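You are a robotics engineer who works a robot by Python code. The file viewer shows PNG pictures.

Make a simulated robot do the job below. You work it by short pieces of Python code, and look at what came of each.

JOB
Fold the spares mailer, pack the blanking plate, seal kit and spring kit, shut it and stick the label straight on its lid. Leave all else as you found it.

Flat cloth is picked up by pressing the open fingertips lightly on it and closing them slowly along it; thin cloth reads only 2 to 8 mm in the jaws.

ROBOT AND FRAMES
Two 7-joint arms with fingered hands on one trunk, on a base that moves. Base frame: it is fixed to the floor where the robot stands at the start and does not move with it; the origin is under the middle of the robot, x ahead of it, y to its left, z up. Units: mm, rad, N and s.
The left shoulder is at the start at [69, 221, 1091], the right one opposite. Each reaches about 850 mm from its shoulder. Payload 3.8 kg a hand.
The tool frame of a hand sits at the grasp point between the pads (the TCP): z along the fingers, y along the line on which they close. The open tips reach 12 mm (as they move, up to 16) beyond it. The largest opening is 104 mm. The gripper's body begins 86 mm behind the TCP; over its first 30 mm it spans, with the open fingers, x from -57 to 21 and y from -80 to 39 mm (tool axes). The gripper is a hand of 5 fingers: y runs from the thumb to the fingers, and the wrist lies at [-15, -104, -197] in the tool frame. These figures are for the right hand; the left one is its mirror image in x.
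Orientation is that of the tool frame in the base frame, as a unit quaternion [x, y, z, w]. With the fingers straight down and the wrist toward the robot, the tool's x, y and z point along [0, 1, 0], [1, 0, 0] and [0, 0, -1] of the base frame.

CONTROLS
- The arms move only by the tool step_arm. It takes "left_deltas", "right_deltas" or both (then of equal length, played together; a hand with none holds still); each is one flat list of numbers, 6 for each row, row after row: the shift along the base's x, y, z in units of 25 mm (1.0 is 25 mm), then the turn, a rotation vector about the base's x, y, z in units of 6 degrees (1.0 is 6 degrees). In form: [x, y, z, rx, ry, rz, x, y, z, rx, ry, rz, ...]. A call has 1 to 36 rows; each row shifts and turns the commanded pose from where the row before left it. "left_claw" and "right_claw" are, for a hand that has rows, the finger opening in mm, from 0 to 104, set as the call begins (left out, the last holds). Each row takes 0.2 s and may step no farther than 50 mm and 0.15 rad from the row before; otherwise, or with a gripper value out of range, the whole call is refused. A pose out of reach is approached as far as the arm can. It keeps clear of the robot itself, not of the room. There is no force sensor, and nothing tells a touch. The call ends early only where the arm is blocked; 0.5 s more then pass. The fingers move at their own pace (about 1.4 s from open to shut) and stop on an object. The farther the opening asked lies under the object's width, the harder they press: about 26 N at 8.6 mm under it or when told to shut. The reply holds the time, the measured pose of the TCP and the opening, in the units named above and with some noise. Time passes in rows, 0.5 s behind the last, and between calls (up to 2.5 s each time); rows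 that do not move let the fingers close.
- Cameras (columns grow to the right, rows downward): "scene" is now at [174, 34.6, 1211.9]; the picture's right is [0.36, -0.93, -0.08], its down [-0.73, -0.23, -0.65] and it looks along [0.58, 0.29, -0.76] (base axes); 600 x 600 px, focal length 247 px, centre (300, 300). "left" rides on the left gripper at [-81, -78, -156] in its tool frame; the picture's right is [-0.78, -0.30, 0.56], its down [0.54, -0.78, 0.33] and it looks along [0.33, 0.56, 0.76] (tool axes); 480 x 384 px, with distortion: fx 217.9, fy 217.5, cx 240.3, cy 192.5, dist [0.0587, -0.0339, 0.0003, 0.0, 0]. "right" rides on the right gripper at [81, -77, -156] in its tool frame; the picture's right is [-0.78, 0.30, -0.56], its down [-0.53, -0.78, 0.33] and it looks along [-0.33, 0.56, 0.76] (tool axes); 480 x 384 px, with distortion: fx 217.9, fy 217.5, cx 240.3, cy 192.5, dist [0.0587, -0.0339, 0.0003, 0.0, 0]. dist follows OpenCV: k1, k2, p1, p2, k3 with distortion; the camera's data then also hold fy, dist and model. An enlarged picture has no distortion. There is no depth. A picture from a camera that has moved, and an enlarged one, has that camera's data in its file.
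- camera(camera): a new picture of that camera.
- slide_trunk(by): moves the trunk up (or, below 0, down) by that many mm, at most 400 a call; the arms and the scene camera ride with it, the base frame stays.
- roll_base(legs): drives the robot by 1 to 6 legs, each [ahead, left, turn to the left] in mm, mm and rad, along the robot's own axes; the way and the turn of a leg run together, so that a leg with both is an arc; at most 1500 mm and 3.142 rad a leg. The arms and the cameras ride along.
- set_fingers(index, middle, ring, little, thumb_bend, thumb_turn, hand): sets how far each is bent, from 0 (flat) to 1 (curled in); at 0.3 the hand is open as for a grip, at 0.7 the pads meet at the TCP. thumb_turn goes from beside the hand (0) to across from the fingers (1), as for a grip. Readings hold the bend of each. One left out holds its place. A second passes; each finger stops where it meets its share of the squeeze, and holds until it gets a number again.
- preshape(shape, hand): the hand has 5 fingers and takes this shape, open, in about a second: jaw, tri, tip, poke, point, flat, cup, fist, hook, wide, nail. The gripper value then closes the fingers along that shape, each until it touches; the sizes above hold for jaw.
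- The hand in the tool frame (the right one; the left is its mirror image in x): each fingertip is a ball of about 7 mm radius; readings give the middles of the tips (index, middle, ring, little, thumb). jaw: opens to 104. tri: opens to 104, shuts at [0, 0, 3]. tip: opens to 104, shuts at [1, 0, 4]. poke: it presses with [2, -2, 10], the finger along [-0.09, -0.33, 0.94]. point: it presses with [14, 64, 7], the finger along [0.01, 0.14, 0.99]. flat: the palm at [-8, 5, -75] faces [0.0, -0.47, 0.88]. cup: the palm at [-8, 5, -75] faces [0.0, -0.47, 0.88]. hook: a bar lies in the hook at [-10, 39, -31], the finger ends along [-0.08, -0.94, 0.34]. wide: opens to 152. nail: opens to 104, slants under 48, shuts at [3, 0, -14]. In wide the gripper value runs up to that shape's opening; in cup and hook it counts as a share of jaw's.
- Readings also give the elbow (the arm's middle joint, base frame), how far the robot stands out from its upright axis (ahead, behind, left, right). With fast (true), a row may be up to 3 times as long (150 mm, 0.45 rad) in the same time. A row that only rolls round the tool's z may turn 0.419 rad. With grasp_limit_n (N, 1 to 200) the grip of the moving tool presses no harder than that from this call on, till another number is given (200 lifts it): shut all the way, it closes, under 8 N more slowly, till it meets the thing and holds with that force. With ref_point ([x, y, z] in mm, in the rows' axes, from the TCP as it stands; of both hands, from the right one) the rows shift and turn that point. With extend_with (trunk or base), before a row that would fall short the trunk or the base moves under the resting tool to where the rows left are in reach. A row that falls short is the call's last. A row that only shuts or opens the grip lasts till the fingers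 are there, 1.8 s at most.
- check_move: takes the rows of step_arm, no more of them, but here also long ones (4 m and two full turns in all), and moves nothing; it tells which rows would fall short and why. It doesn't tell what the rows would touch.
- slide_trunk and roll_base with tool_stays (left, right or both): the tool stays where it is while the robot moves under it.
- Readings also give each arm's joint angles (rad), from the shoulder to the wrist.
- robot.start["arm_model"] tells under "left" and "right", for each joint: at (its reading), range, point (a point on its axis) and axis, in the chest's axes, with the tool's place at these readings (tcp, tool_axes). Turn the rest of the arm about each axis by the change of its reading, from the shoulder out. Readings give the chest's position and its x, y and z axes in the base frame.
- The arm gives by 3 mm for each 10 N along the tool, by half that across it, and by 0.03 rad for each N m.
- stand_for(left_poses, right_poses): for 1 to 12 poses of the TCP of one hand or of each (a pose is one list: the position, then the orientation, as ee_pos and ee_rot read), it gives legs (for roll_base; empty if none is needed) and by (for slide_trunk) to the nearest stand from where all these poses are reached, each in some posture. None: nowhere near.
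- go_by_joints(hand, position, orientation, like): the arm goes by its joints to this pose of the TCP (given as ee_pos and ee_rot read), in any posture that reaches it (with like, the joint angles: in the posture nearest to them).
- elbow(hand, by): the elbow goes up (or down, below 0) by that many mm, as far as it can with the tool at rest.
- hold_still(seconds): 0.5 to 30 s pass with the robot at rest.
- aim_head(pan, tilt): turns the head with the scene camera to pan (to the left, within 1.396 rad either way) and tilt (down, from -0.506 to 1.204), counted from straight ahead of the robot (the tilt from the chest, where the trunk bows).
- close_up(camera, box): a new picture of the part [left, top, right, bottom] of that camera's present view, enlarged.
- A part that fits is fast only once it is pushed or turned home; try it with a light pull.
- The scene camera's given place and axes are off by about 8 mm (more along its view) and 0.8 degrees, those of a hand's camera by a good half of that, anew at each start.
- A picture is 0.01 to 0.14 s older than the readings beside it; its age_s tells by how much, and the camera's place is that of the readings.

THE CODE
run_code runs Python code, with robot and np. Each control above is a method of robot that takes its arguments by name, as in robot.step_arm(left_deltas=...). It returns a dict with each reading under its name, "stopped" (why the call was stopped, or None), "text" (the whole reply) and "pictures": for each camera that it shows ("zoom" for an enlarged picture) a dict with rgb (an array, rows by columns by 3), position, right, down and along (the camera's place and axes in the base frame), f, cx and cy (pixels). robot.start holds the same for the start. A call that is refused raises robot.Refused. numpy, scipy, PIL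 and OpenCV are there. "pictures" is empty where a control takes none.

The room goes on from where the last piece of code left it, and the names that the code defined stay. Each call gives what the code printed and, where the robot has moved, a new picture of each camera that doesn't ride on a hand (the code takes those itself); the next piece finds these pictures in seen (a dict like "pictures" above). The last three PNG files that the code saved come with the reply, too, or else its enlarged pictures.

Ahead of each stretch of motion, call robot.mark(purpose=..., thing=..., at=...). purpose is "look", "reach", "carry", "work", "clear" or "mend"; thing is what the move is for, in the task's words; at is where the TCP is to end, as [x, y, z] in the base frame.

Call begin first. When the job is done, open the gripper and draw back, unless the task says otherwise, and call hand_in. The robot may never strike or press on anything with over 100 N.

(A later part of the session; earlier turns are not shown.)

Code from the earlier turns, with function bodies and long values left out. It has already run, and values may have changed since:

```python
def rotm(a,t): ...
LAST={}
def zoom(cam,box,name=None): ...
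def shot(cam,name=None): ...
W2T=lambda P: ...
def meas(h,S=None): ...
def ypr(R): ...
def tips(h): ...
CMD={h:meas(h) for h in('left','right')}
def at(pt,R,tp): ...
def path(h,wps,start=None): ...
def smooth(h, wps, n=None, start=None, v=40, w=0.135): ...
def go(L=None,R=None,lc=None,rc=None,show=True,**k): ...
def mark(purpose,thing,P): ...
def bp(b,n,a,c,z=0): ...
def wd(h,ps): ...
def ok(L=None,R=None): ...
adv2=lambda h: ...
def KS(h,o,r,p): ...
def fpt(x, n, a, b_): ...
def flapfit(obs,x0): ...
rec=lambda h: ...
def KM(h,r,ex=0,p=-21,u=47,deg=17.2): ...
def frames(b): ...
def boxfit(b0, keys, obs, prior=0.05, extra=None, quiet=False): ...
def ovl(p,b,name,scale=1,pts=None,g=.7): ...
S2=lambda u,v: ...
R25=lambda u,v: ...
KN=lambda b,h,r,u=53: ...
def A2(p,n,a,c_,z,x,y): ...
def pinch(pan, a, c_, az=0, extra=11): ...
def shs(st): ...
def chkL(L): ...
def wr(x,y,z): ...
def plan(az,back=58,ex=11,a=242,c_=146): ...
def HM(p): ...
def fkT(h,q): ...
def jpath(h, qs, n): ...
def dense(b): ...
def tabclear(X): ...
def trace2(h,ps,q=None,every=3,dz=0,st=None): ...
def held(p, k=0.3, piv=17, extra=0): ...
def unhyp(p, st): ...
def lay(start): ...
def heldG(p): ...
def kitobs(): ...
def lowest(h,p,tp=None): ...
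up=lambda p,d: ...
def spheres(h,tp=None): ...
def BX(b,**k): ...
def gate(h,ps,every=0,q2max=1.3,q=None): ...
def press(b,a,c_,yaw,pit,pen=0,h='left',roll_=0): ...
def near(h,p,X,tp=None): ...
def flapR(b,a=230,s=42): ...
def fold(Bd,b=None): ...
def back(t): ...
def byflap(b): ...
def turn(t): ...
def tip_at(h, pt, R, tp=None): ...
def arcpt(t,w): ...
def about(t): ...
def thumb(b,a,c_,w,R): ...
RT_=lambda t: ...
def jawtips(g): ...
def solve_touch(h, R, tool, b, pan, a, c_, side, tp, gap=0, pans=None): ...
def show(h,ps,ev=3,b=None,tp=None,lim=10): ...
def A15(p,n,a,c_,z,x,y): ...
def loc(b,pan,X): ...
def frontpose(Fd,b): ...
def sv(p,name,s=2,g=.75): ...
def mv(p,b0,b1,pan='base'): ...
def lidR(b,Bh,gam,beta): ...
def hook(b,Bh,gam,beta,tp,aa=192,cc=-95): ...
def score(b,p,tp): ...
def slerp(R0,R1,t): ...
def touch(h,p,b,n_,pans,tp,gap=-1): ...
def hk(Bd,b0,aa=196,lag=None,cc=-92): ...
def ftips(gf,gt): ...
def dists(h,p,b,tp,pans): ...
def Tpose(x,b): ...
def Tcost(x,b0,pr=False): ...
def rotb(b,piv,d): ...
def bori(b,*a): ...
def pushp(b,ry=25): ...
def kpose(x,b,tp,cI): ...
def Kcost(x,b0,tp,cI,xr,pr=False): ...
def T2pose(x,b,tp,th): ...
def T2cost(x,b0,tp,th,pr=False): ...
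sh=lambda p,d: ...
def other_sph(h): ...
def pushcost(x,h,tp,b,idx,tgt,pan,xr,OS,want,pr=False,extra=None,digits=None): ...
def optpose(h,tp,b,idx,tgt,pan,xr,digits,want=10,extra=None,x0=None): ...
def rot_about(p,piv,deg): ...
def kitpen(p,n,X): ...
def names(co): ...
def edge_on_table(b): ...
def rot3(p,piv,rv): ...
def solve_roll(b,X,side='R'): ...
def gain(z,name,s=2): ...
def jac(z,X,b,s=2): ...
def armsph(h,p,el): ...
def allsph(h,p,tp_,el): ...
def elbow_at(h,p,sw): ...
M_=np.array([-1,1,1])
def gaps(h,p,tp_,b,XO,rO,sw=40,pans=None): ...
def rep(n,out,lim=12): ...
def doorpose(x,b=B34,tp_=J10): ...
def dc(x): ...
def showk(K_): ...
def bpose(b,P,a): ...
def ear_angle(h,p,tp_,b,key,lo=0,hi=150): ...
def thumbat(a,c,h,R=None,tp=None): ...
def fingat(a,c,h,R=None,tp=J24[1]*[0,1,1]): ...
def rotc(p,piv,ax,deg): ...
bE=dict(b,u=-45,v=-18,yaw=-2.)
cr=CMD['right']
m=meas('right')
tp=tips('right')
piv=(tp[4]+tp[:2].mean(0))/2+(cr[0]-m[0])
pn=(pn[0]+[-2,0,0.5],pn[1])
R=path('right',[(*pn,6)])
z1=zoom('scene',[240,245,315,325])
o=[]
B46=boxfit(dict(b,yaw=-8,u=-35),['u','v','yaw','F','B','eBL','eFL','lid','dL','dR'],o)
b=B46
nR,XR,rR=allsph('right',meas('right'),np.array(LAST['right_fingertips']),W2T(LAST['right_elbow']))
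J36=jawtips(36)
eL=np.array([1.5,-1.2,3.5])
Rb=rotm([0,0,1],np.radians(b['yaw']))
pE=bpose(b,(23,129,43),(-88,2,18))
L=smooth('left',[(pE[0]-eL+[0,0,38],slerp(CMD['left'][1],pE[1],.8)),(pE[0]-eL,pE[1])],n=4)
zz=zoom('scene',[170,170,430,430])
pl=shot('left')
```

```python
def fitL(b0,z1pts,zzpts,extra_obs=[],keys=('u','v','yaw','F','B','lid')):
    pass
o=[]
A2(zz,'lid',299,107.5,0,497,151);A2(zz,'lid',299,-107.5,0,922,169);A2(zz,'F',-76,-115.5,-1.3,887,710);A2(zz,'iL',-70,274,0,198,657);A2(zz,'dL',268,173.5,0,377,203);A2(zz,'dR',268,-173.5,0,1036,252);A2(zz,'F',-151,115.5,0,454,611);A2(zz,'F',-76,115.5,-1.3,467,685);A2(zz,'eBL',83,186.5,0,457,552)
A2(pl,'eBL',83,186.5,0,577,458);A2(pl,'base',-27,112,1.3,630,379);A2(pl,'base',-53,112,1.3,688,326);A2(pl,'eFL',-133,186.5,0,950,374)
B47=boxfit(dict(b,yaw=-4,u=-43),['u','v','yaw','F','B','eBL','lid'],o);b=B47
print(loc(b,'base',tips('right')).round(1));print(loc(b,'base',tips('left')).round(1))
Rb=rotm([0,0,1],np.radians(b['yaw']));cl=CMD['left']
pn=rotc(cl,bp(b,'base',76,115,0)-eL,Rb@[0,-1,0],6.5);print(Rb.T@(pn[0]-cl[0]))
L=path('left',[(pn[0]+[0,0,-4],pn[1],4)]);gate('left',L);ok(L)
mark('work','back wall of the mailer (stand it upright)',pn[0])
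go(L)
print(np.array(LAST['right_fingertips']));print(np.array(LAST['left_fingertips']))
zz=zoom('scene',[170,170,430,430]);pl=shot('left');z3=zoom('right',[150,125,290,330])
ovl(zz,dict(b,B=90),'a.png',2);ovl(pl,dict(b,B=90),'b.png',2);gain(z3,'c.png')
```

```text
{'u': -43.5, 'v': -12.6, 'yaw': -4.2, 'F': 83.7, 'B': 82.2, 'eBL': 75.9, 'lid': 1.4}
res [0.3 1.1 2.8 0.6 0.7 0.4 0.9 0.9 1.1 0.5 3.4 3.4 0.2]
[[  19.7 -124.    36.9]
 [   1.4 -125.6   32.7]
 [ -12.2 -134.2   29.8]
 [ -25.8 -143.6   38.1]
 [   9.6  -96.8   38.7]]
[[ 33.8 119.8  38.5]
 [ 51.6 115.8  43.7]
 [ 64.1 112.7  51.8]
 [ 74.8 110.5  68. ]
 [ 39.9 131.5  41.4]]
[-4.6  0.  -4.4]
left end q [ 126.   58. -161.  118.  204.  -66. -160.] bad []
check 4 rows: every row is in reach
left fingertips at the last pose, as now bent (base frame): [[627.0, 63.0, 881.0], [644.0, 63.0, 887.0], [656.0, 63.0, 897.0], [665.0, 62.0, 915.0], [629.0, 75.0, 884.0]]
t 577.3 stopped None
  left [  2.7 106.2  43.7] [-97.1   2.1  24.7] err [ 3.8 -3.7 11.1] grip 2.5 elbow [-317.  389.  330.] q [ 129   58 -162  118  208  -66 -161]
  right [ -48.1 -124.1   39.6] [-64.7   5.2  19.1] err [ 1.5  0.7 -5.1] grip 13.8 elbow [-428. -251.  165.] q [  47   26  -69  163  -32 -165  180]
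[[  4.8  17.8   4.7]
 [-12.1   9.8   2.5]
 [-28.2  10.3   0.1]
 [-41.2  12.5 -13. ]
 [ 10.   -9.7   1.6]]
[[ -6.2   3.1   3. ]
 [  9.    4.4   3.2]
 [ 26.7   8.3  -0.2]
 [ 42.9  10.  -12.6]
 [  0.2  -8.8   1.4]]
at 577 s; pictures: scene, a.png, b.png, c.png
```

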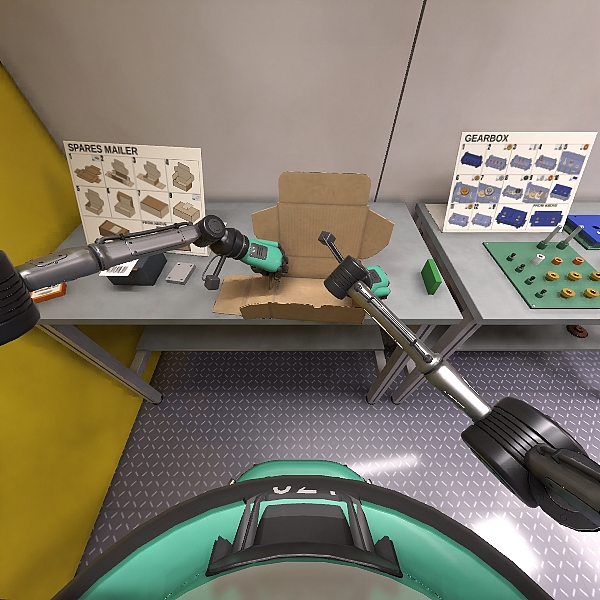

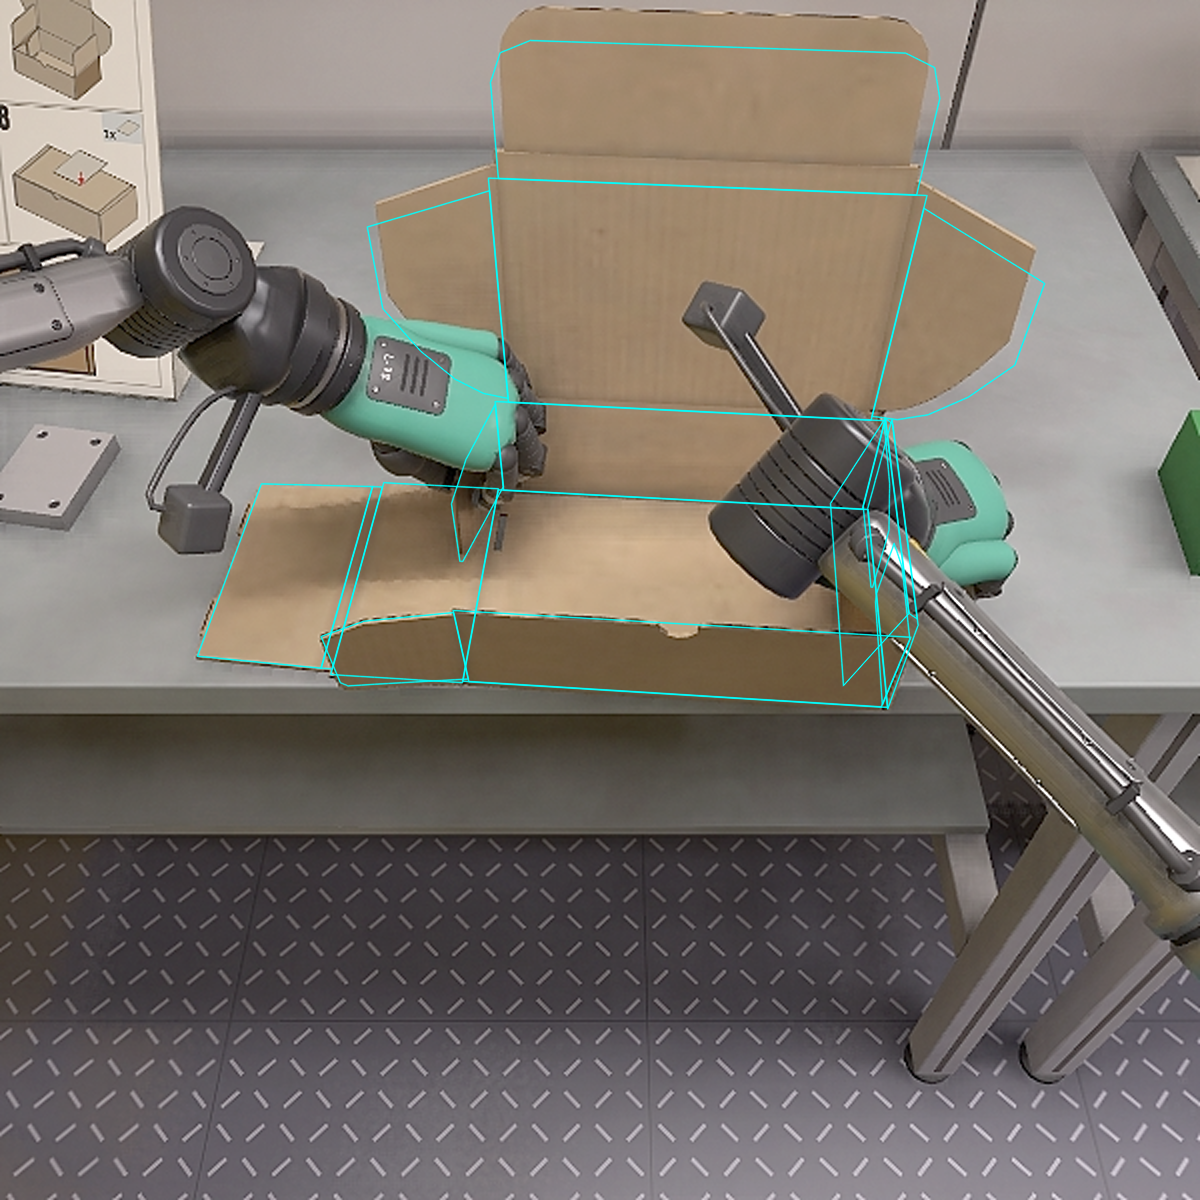

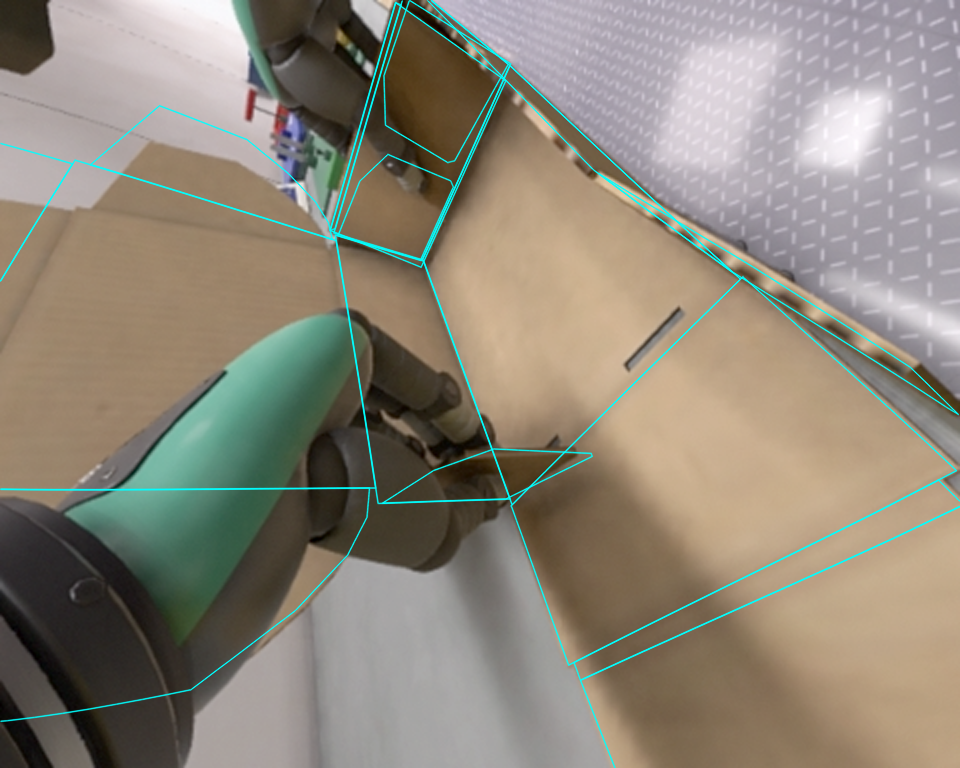

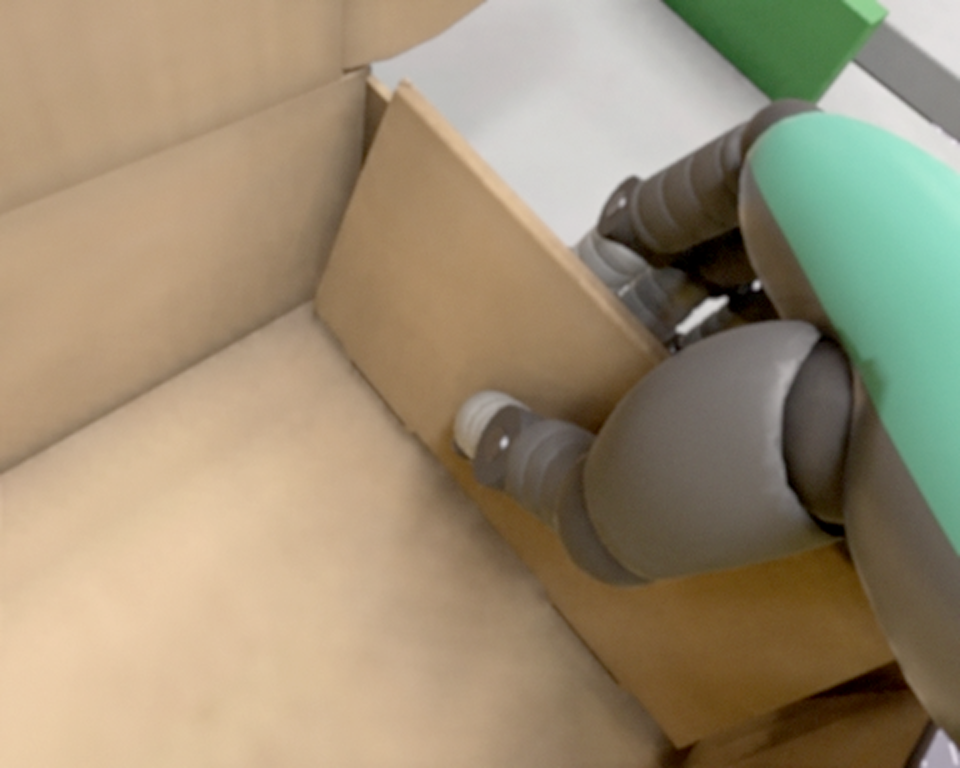

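```python
eR=np.array([2.3,0,-5.])
J18=jawtips(18);RN=bori(b,-84,3,19)
pN=at(bp(b,'base',10.5,-125.5,34.5),RN,(J18[0]+J18[1])/2);print(loc(b,'base',J18@RN.T+pN[0]).round(1))
R=path('right',[(pN[0]-eR,RN,5)]);gate('right',R);ok(None,R)
mark('work','right side wall of the mailer (ease and square the pinch)',pN[0])
go(None,R,rc=18)
print(np.array(LAST['right_fingertips']));print(loc(b,'base',tips('right')).round(1))
zz=zoom('scene',[170,170,430,430]);pl=shot('left');z3=zoom('right',[150,125,290,330])
ovl(zz,dict(b,B=90),'a.png',2);ovl(pl,dict(b,B=90),'b.png',2);gain(z3,'c.png')
```

```text
[[  18.4 -124.5   37.3]
 [   2.6 -126.5   31.7]
 [ -13.8 -129.3   30.2]
 [ -32.1 -132.    37.9]
 [   9.   -92.4   34.6]]
right end q [  57.    5.  -62.  139.  -44. -187.  204.] bad []
check 5 rows: every row is in reach
right fingertips at the last pose, as now bent (base frame): [[678.0, -181.0, 889.0], [659.0, -179.0, 884.0], [644.0, -185.0, 881.0], [628.0, -192.0, 889.0], [672.0, -153.0, 890.0]]
t 579.5 stopped None
  left [  0.1 107.1  41.5] [-96.9   2.2  24.7] err [ 1.1 -2.7  8.9] grip 1.8 elbow [-320.  386.  331.] q [ 128   58 -163  118  207  -65 -161]
  right [ -41.7 -121.7   39.9] [-88.7   4.1  19.3] err [ 2.3  0.6 -4.8] grip 18.6 elbow [-393. -191.  179.] q [  59    6  -65  135  -44 -186  207]
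[[  5.4  15.6   4.6]
 [-12.4  13.    1.7]
 [-28.2  12.7  -0.1]
 [-41.9  13.8 -12.7]
 [ 10.4 -12.    1.6]]
[[  17.9 -123.7   37. ]
 [   0.  -123.    33.6]
 [ -15.4 -124.5   30.1]
 [ -32.4 -126.7   37.5]
 [  18.9  -95.6   39.5]]
at 580 s; pictures: scene, a.png, b.png, c.png
```

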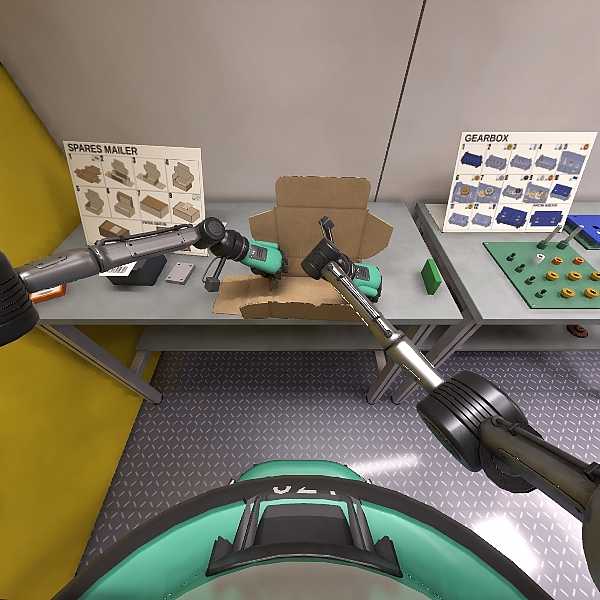

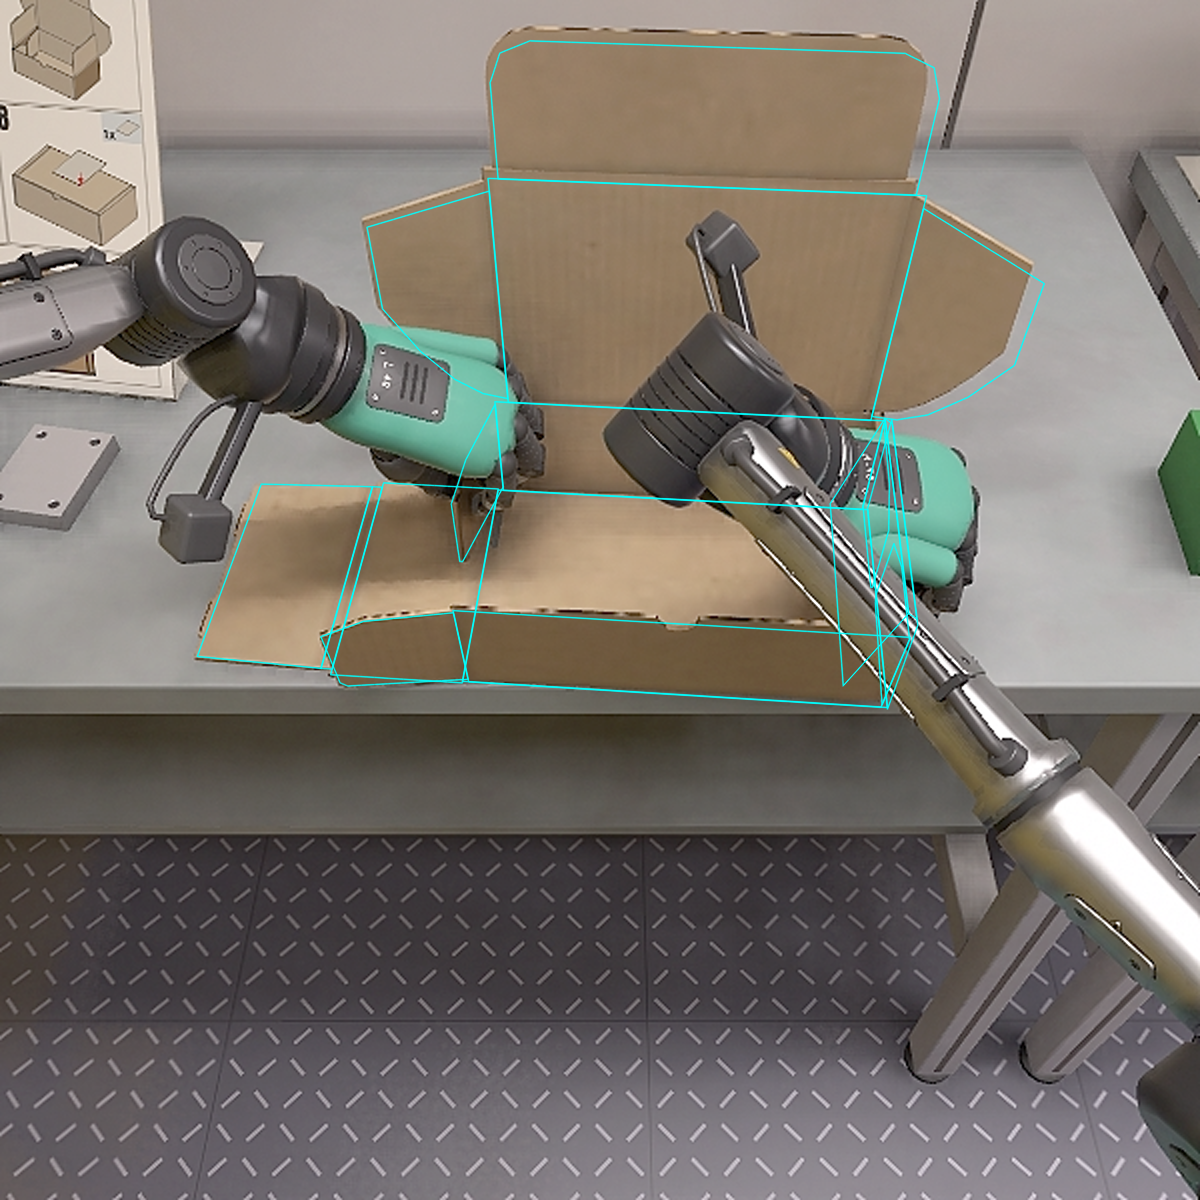

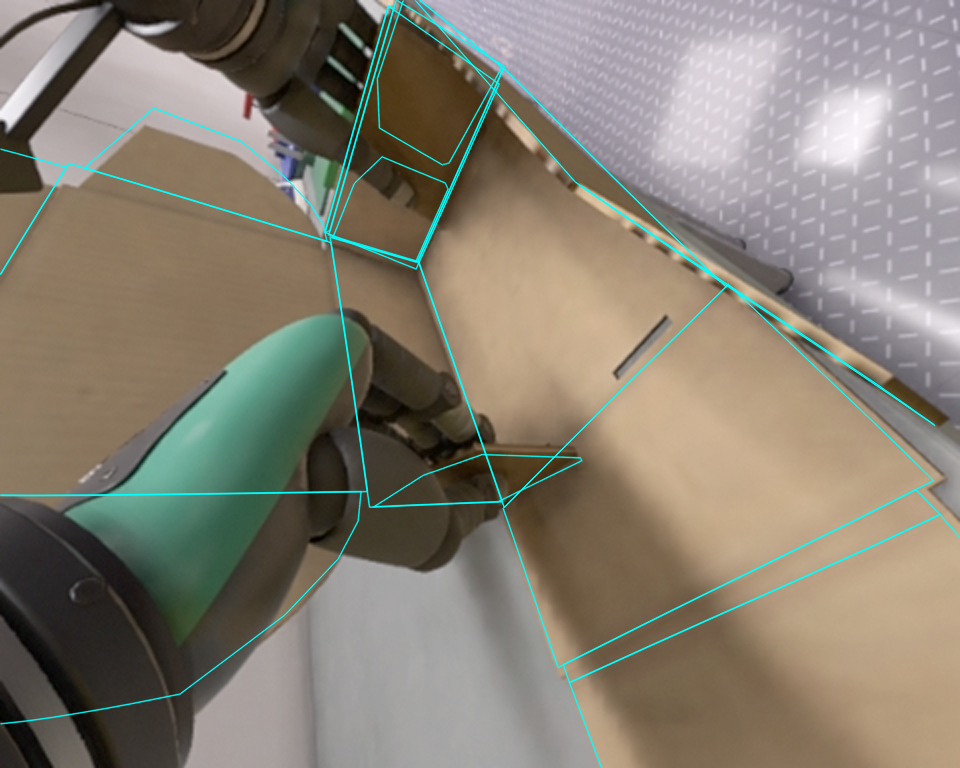

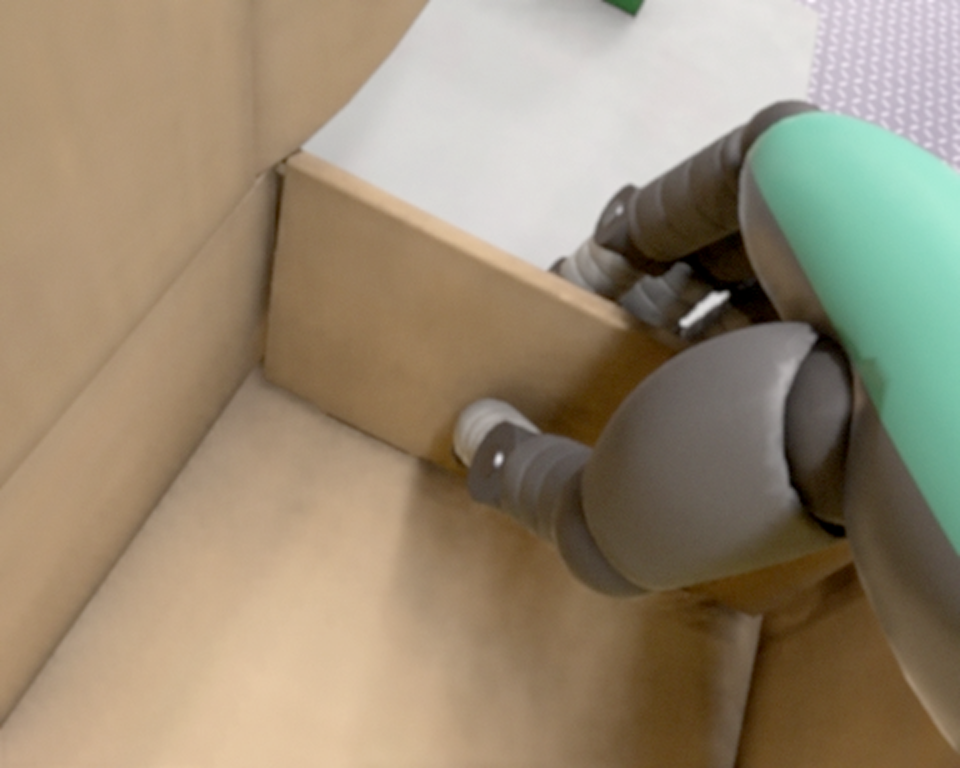

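```python
cr=CMD['right']
R=path('right',[(cr[0]+Rb@[0,-3,-3],cr[1],2),(cr[0]+Rb@[0,-3,-3],cr[1],2)])
mark('work','right inner wall of the mailer (press out against the ears)',R[-1][0])
go(None,R,rc=0)
print(np.array(LAST['right_fingertips']));print(loc(b,'base',tips('right')).round(1))
zz=zoom('scene',[170,170,430,430]);z2=zoom('left',[130,0,290,140]);z3=zoom('right',[150,125,290,330])
ovl(zz,dict(b,B=90),'a.png',2);gain(z2,'b.png');gain(z3,'c.png')
```

```text
t 580.6 stopped None
  left [ -0.1 107.   41.2] [-97.    2.   24.6] err [ 0.9 -2.8  8.6] grip 1.9 elbow [-320.  386.  331.] q [ 128   58 -163  118  207  -65 -161]
  right [ -41.7 -124.9   38.9] [-88.6   4.1  19.3] err [ 2.4  0.3 -2.8] grip 12.1 elbow [-398. -189.  176.] q [  58    6  -64  135  -44 -185  207]
[[  4.   10.8   3.5]
 [-10.2  11.1   2.7]
 [-27.6   9.9  -0.1]
 [-41.9  10.7 -13.9]
 [  6.1  -6.7  -0.3]]
[[  16.  -122.3   36.2]
 [   2.4 -124.2   32.3]
 [ -14.9 -124.9   29.1]
 [ -32.9 -126.9   37.4]
 [  14.9 -104.6   39.2]]
at 581 s; pictures: scene, a.png, b.png, c.png
```

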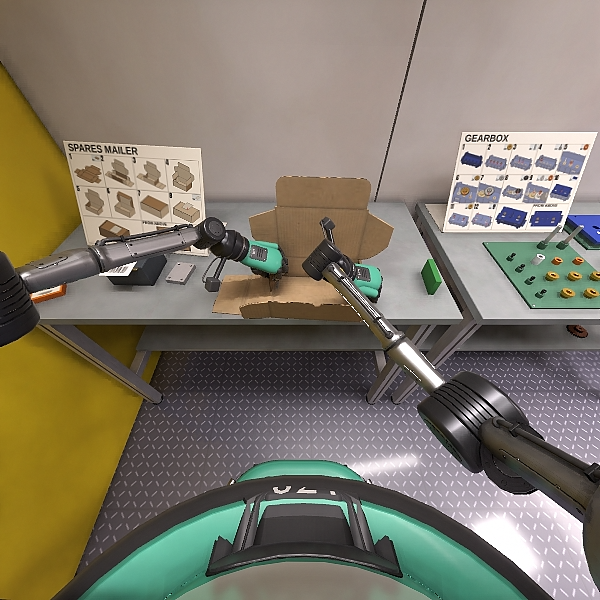

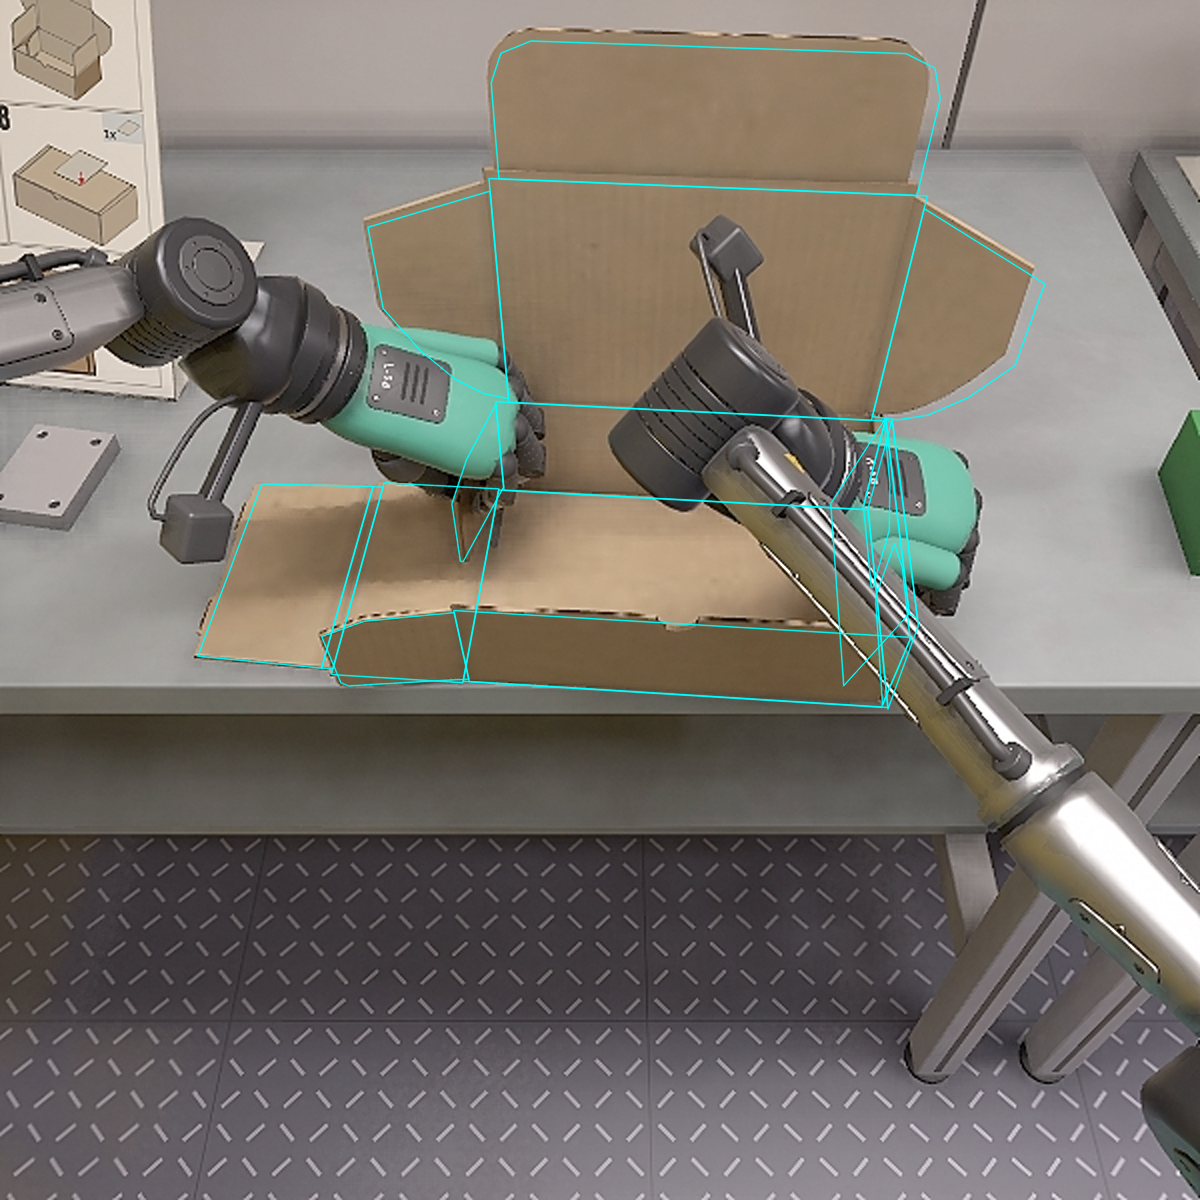

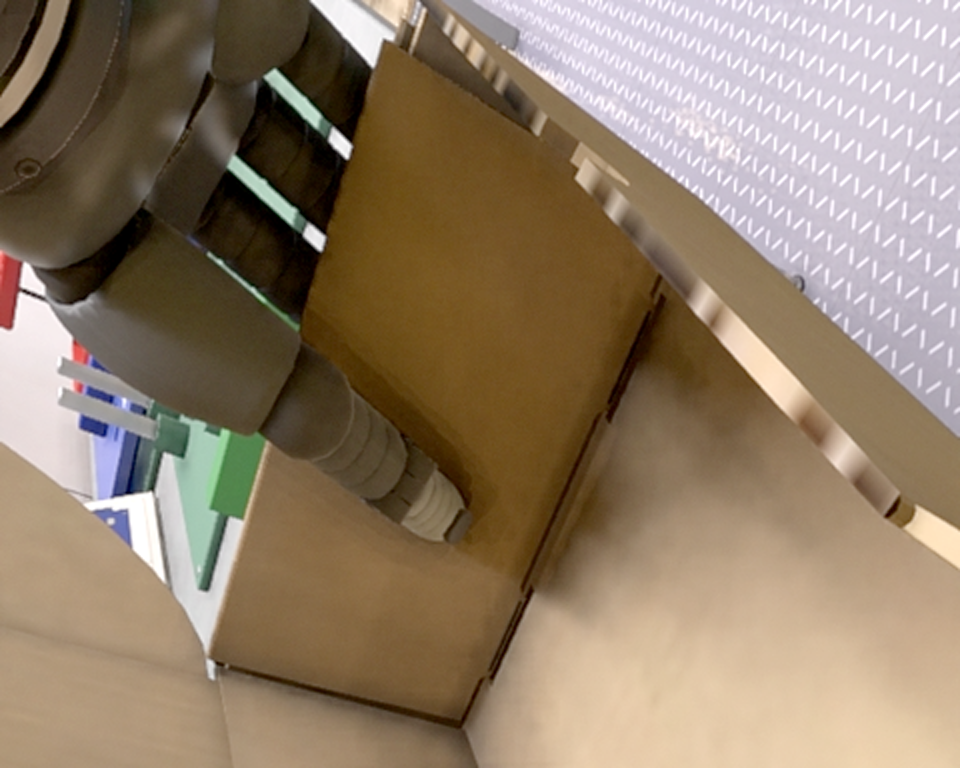

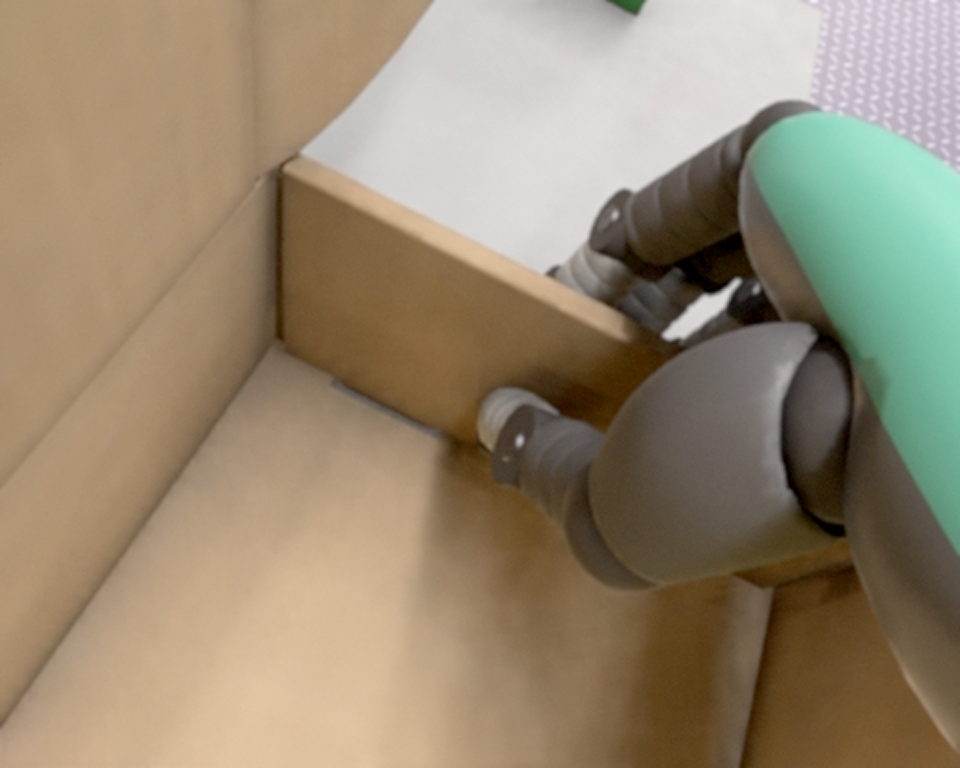

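```python
za=zoom('left',[190,50,270,114]);gain(za,'a.png');zb=zoom('left',[170,0,250,64]);gain(zb,'b.png');zc=zoom('right',[165,160,245,250]);gain(zc,'c.png')
o=[]
A2(zz,'lid',299,107.5,0,485,169);A2(zz,'lid',299,-107.5,0,917,182);A2(zz,'F',-76,-115.5,-1.3,887,704);A2(zz,'iL',-70,274,0,197,656);A2(zz,'dL',268,173.5,0,363,219);A2(zz,'dR',268,-173.5,0,1034,266);A2(zz,'F',-151,115.5,0,454,607);A2(zz,'F',-76,115.5,-1.3,467,681)
A2(z2,'iR',73,-201,-1.3,212,655);A2(z2,'iR',-73,-201,-1.3,386,43);A2(z2,'F',-151,-115.5,0,425,6);A2(z2,'iR',70,-274,-1.3,460,722);A2(z2,'base',27,-110,1.3,532,592);A2(z2,'base',53,-110,1.3,491,680);A2(z2,'base',-27,-110,1.3,611,420)
A2(z3,'iR',73,-201,-1.3,284,170);A2(z3,'iR',70,-274,-1.3,283,342);A2(z3,'base',53,-110,1.3,332,385)
B48=boxfit(dict(b,yaw=-3.5,B=89,sR=65,iR=115),['u','v','yaw','F','B','lid','oR','sR','iR'],o);b=B48
print(loc(b,'base',tips('right')).round(1),loc(b,'base',meas('right')[0]))
```

```text
{'u': -40.5, 'v': -11.2, 'yaw': -3.2, 'F': 85.0, 'B': 85.3, 'lid': 5.3, 'oR': 89.2, 'sR': 55.8, 'iR': 124.0}
res [0.5 0.8 3.4 1.4 1.3 0.8 0.4 1.1 2.  2.8 1.7 0.7 5.9 3.2 2.3 5.7 2.  3.8]
[[  11.  -124.    36.2]
 [  -2.6 -125.7   32.3]
 [ -20.  -126.2   29.1]
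 [ -37.9 -127.8   37.4]
 [  10.3 -106.3   39.2]] [[   5.2 -113.6   37.4]]
at 581 s; pictures: a.png, b.png, c.png
```

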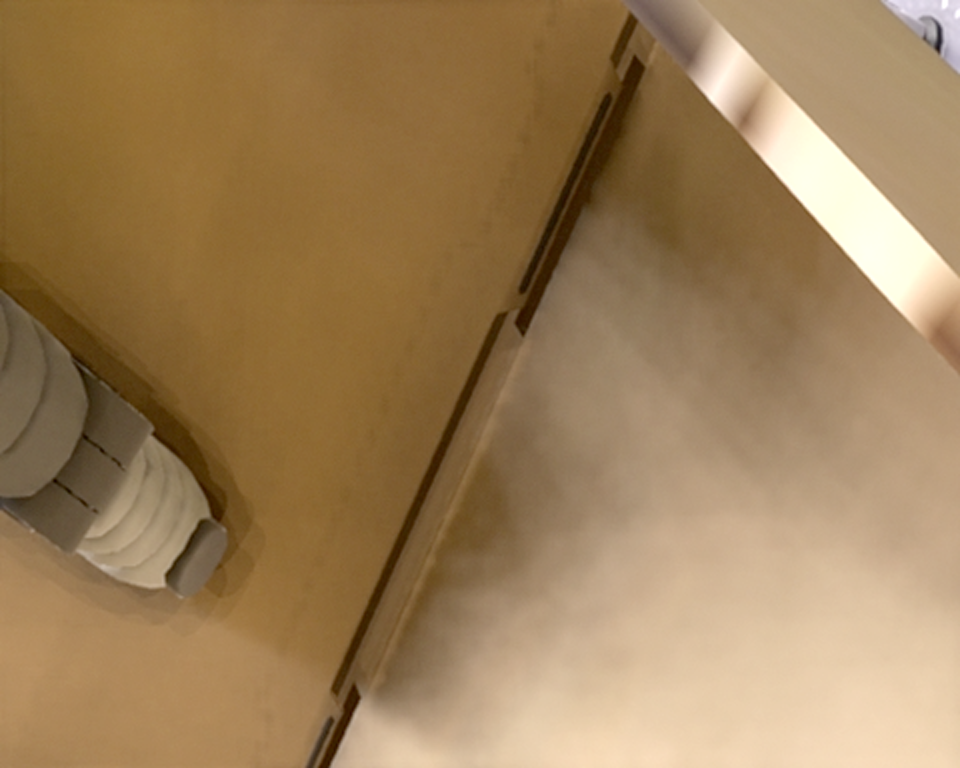

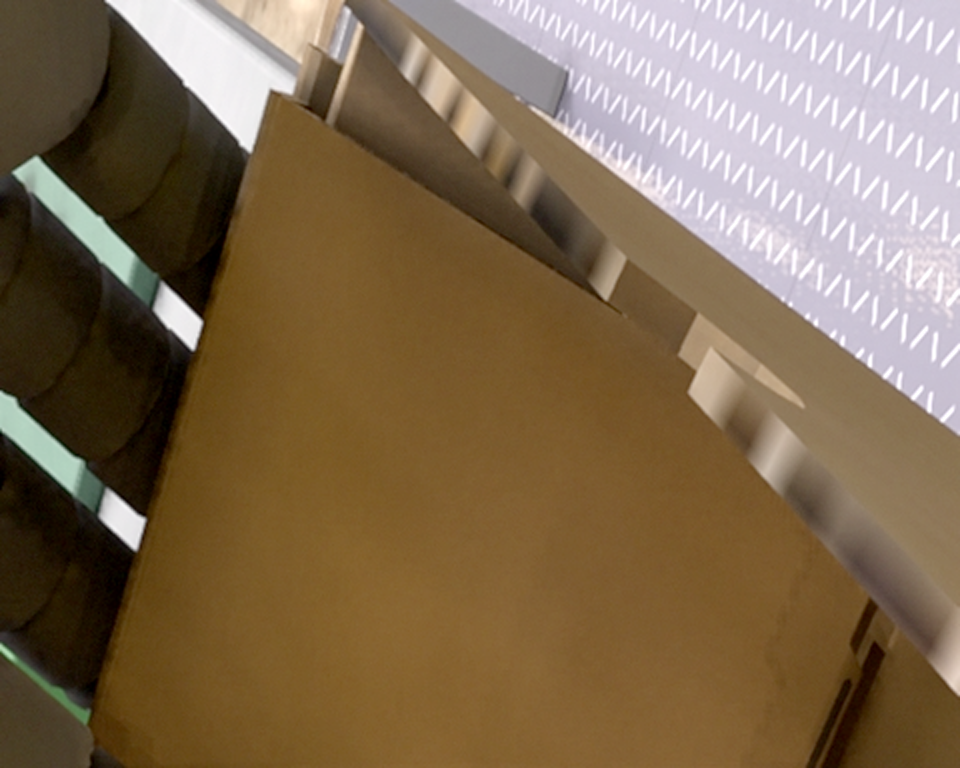

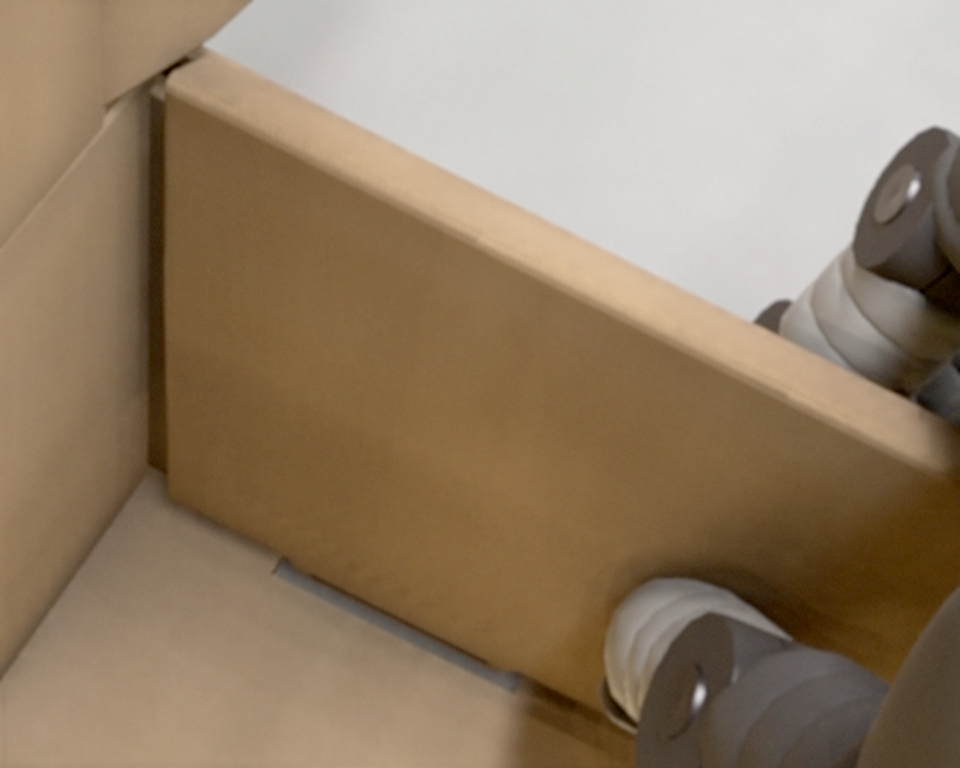

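```python
Rb=rotm([0,0,1],np.radians(b['yaw']));cr=CMD['right'];m=meas('right');tp=tips('right');piv=(tp[4]+tp[:2].mean(0))/2+(cr[0]-m[0])
pn=rotc(cr,piv,Rb@[0,-1,0],10);print(ypr(pn[1]))
R=path('right',[(pn[0]+[0,0,-2],pn[1],3),(pn[0]+[0,0,-9],pn[1],2)]);gate('right',R);ok(None,R)
mark('work','top of the right side wall of the mailer (press down)',pn[0])
go(None,R)
print(np.array(LAST['right_fingertips']));print(loc(b,'base',tips('right')).round(1))
za=zoom('left',[190,50,270,114]);gain(za,'a.png');zb=zoom('left',[170,0,250,64]);gain(zb,'b.png');zc=zoom('right',[165,160,245,250]);gain(zc,'c.png')
```

```text
[-88.8   3.8  29. ]
right end q [  49.   12.  -69.  146.  -49. -176.  221.] bad []
check 5 rows: every row is in reach
right fingertips at the last pose, as now bent (base frame): [[675.0, -177.0, 877.0], [663.0, -181.0, 871.0], [647.0, -186.0, 864.0], [629.0, -193.0, 869.0], [669.0, -160.0, 879.0]]
t 582.1 stopped None
  left [ -0.8 106.7  40.9] [-97.1   2.2  24.9] err [ 0.3 -3.1  8.3] grip 0.1 elbow [-318.  385.  330.] q [ 128   58 -163  118  207  -66 -161]
  right [ -42.6 -125.    35.6] [-89.4   5.4  29.5] err [1.6 0.2 3.3] grip 10.8 elbow [-416. -202.  164.] q [  50   10  -69  143  -53 -177  221]
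[[  4.6  11.6   2.7]
 [-10.2  11.1   2.7]
 [-28.2   8.   -0.7]
 [-41.9  10.7 -13.9]
 [  8.5  -7.2  -0.5]]
[[  10.4 -124.9   35.1]
 [  -2.4 -126.    27.8]
 [ -19.9 -124.6   21.7]
 [ -38.1 -128.1   26.7]
 [  10.9 -105.7   38. ]]
at 582 s; pictures: scene, a.png, b.png, c.png
```

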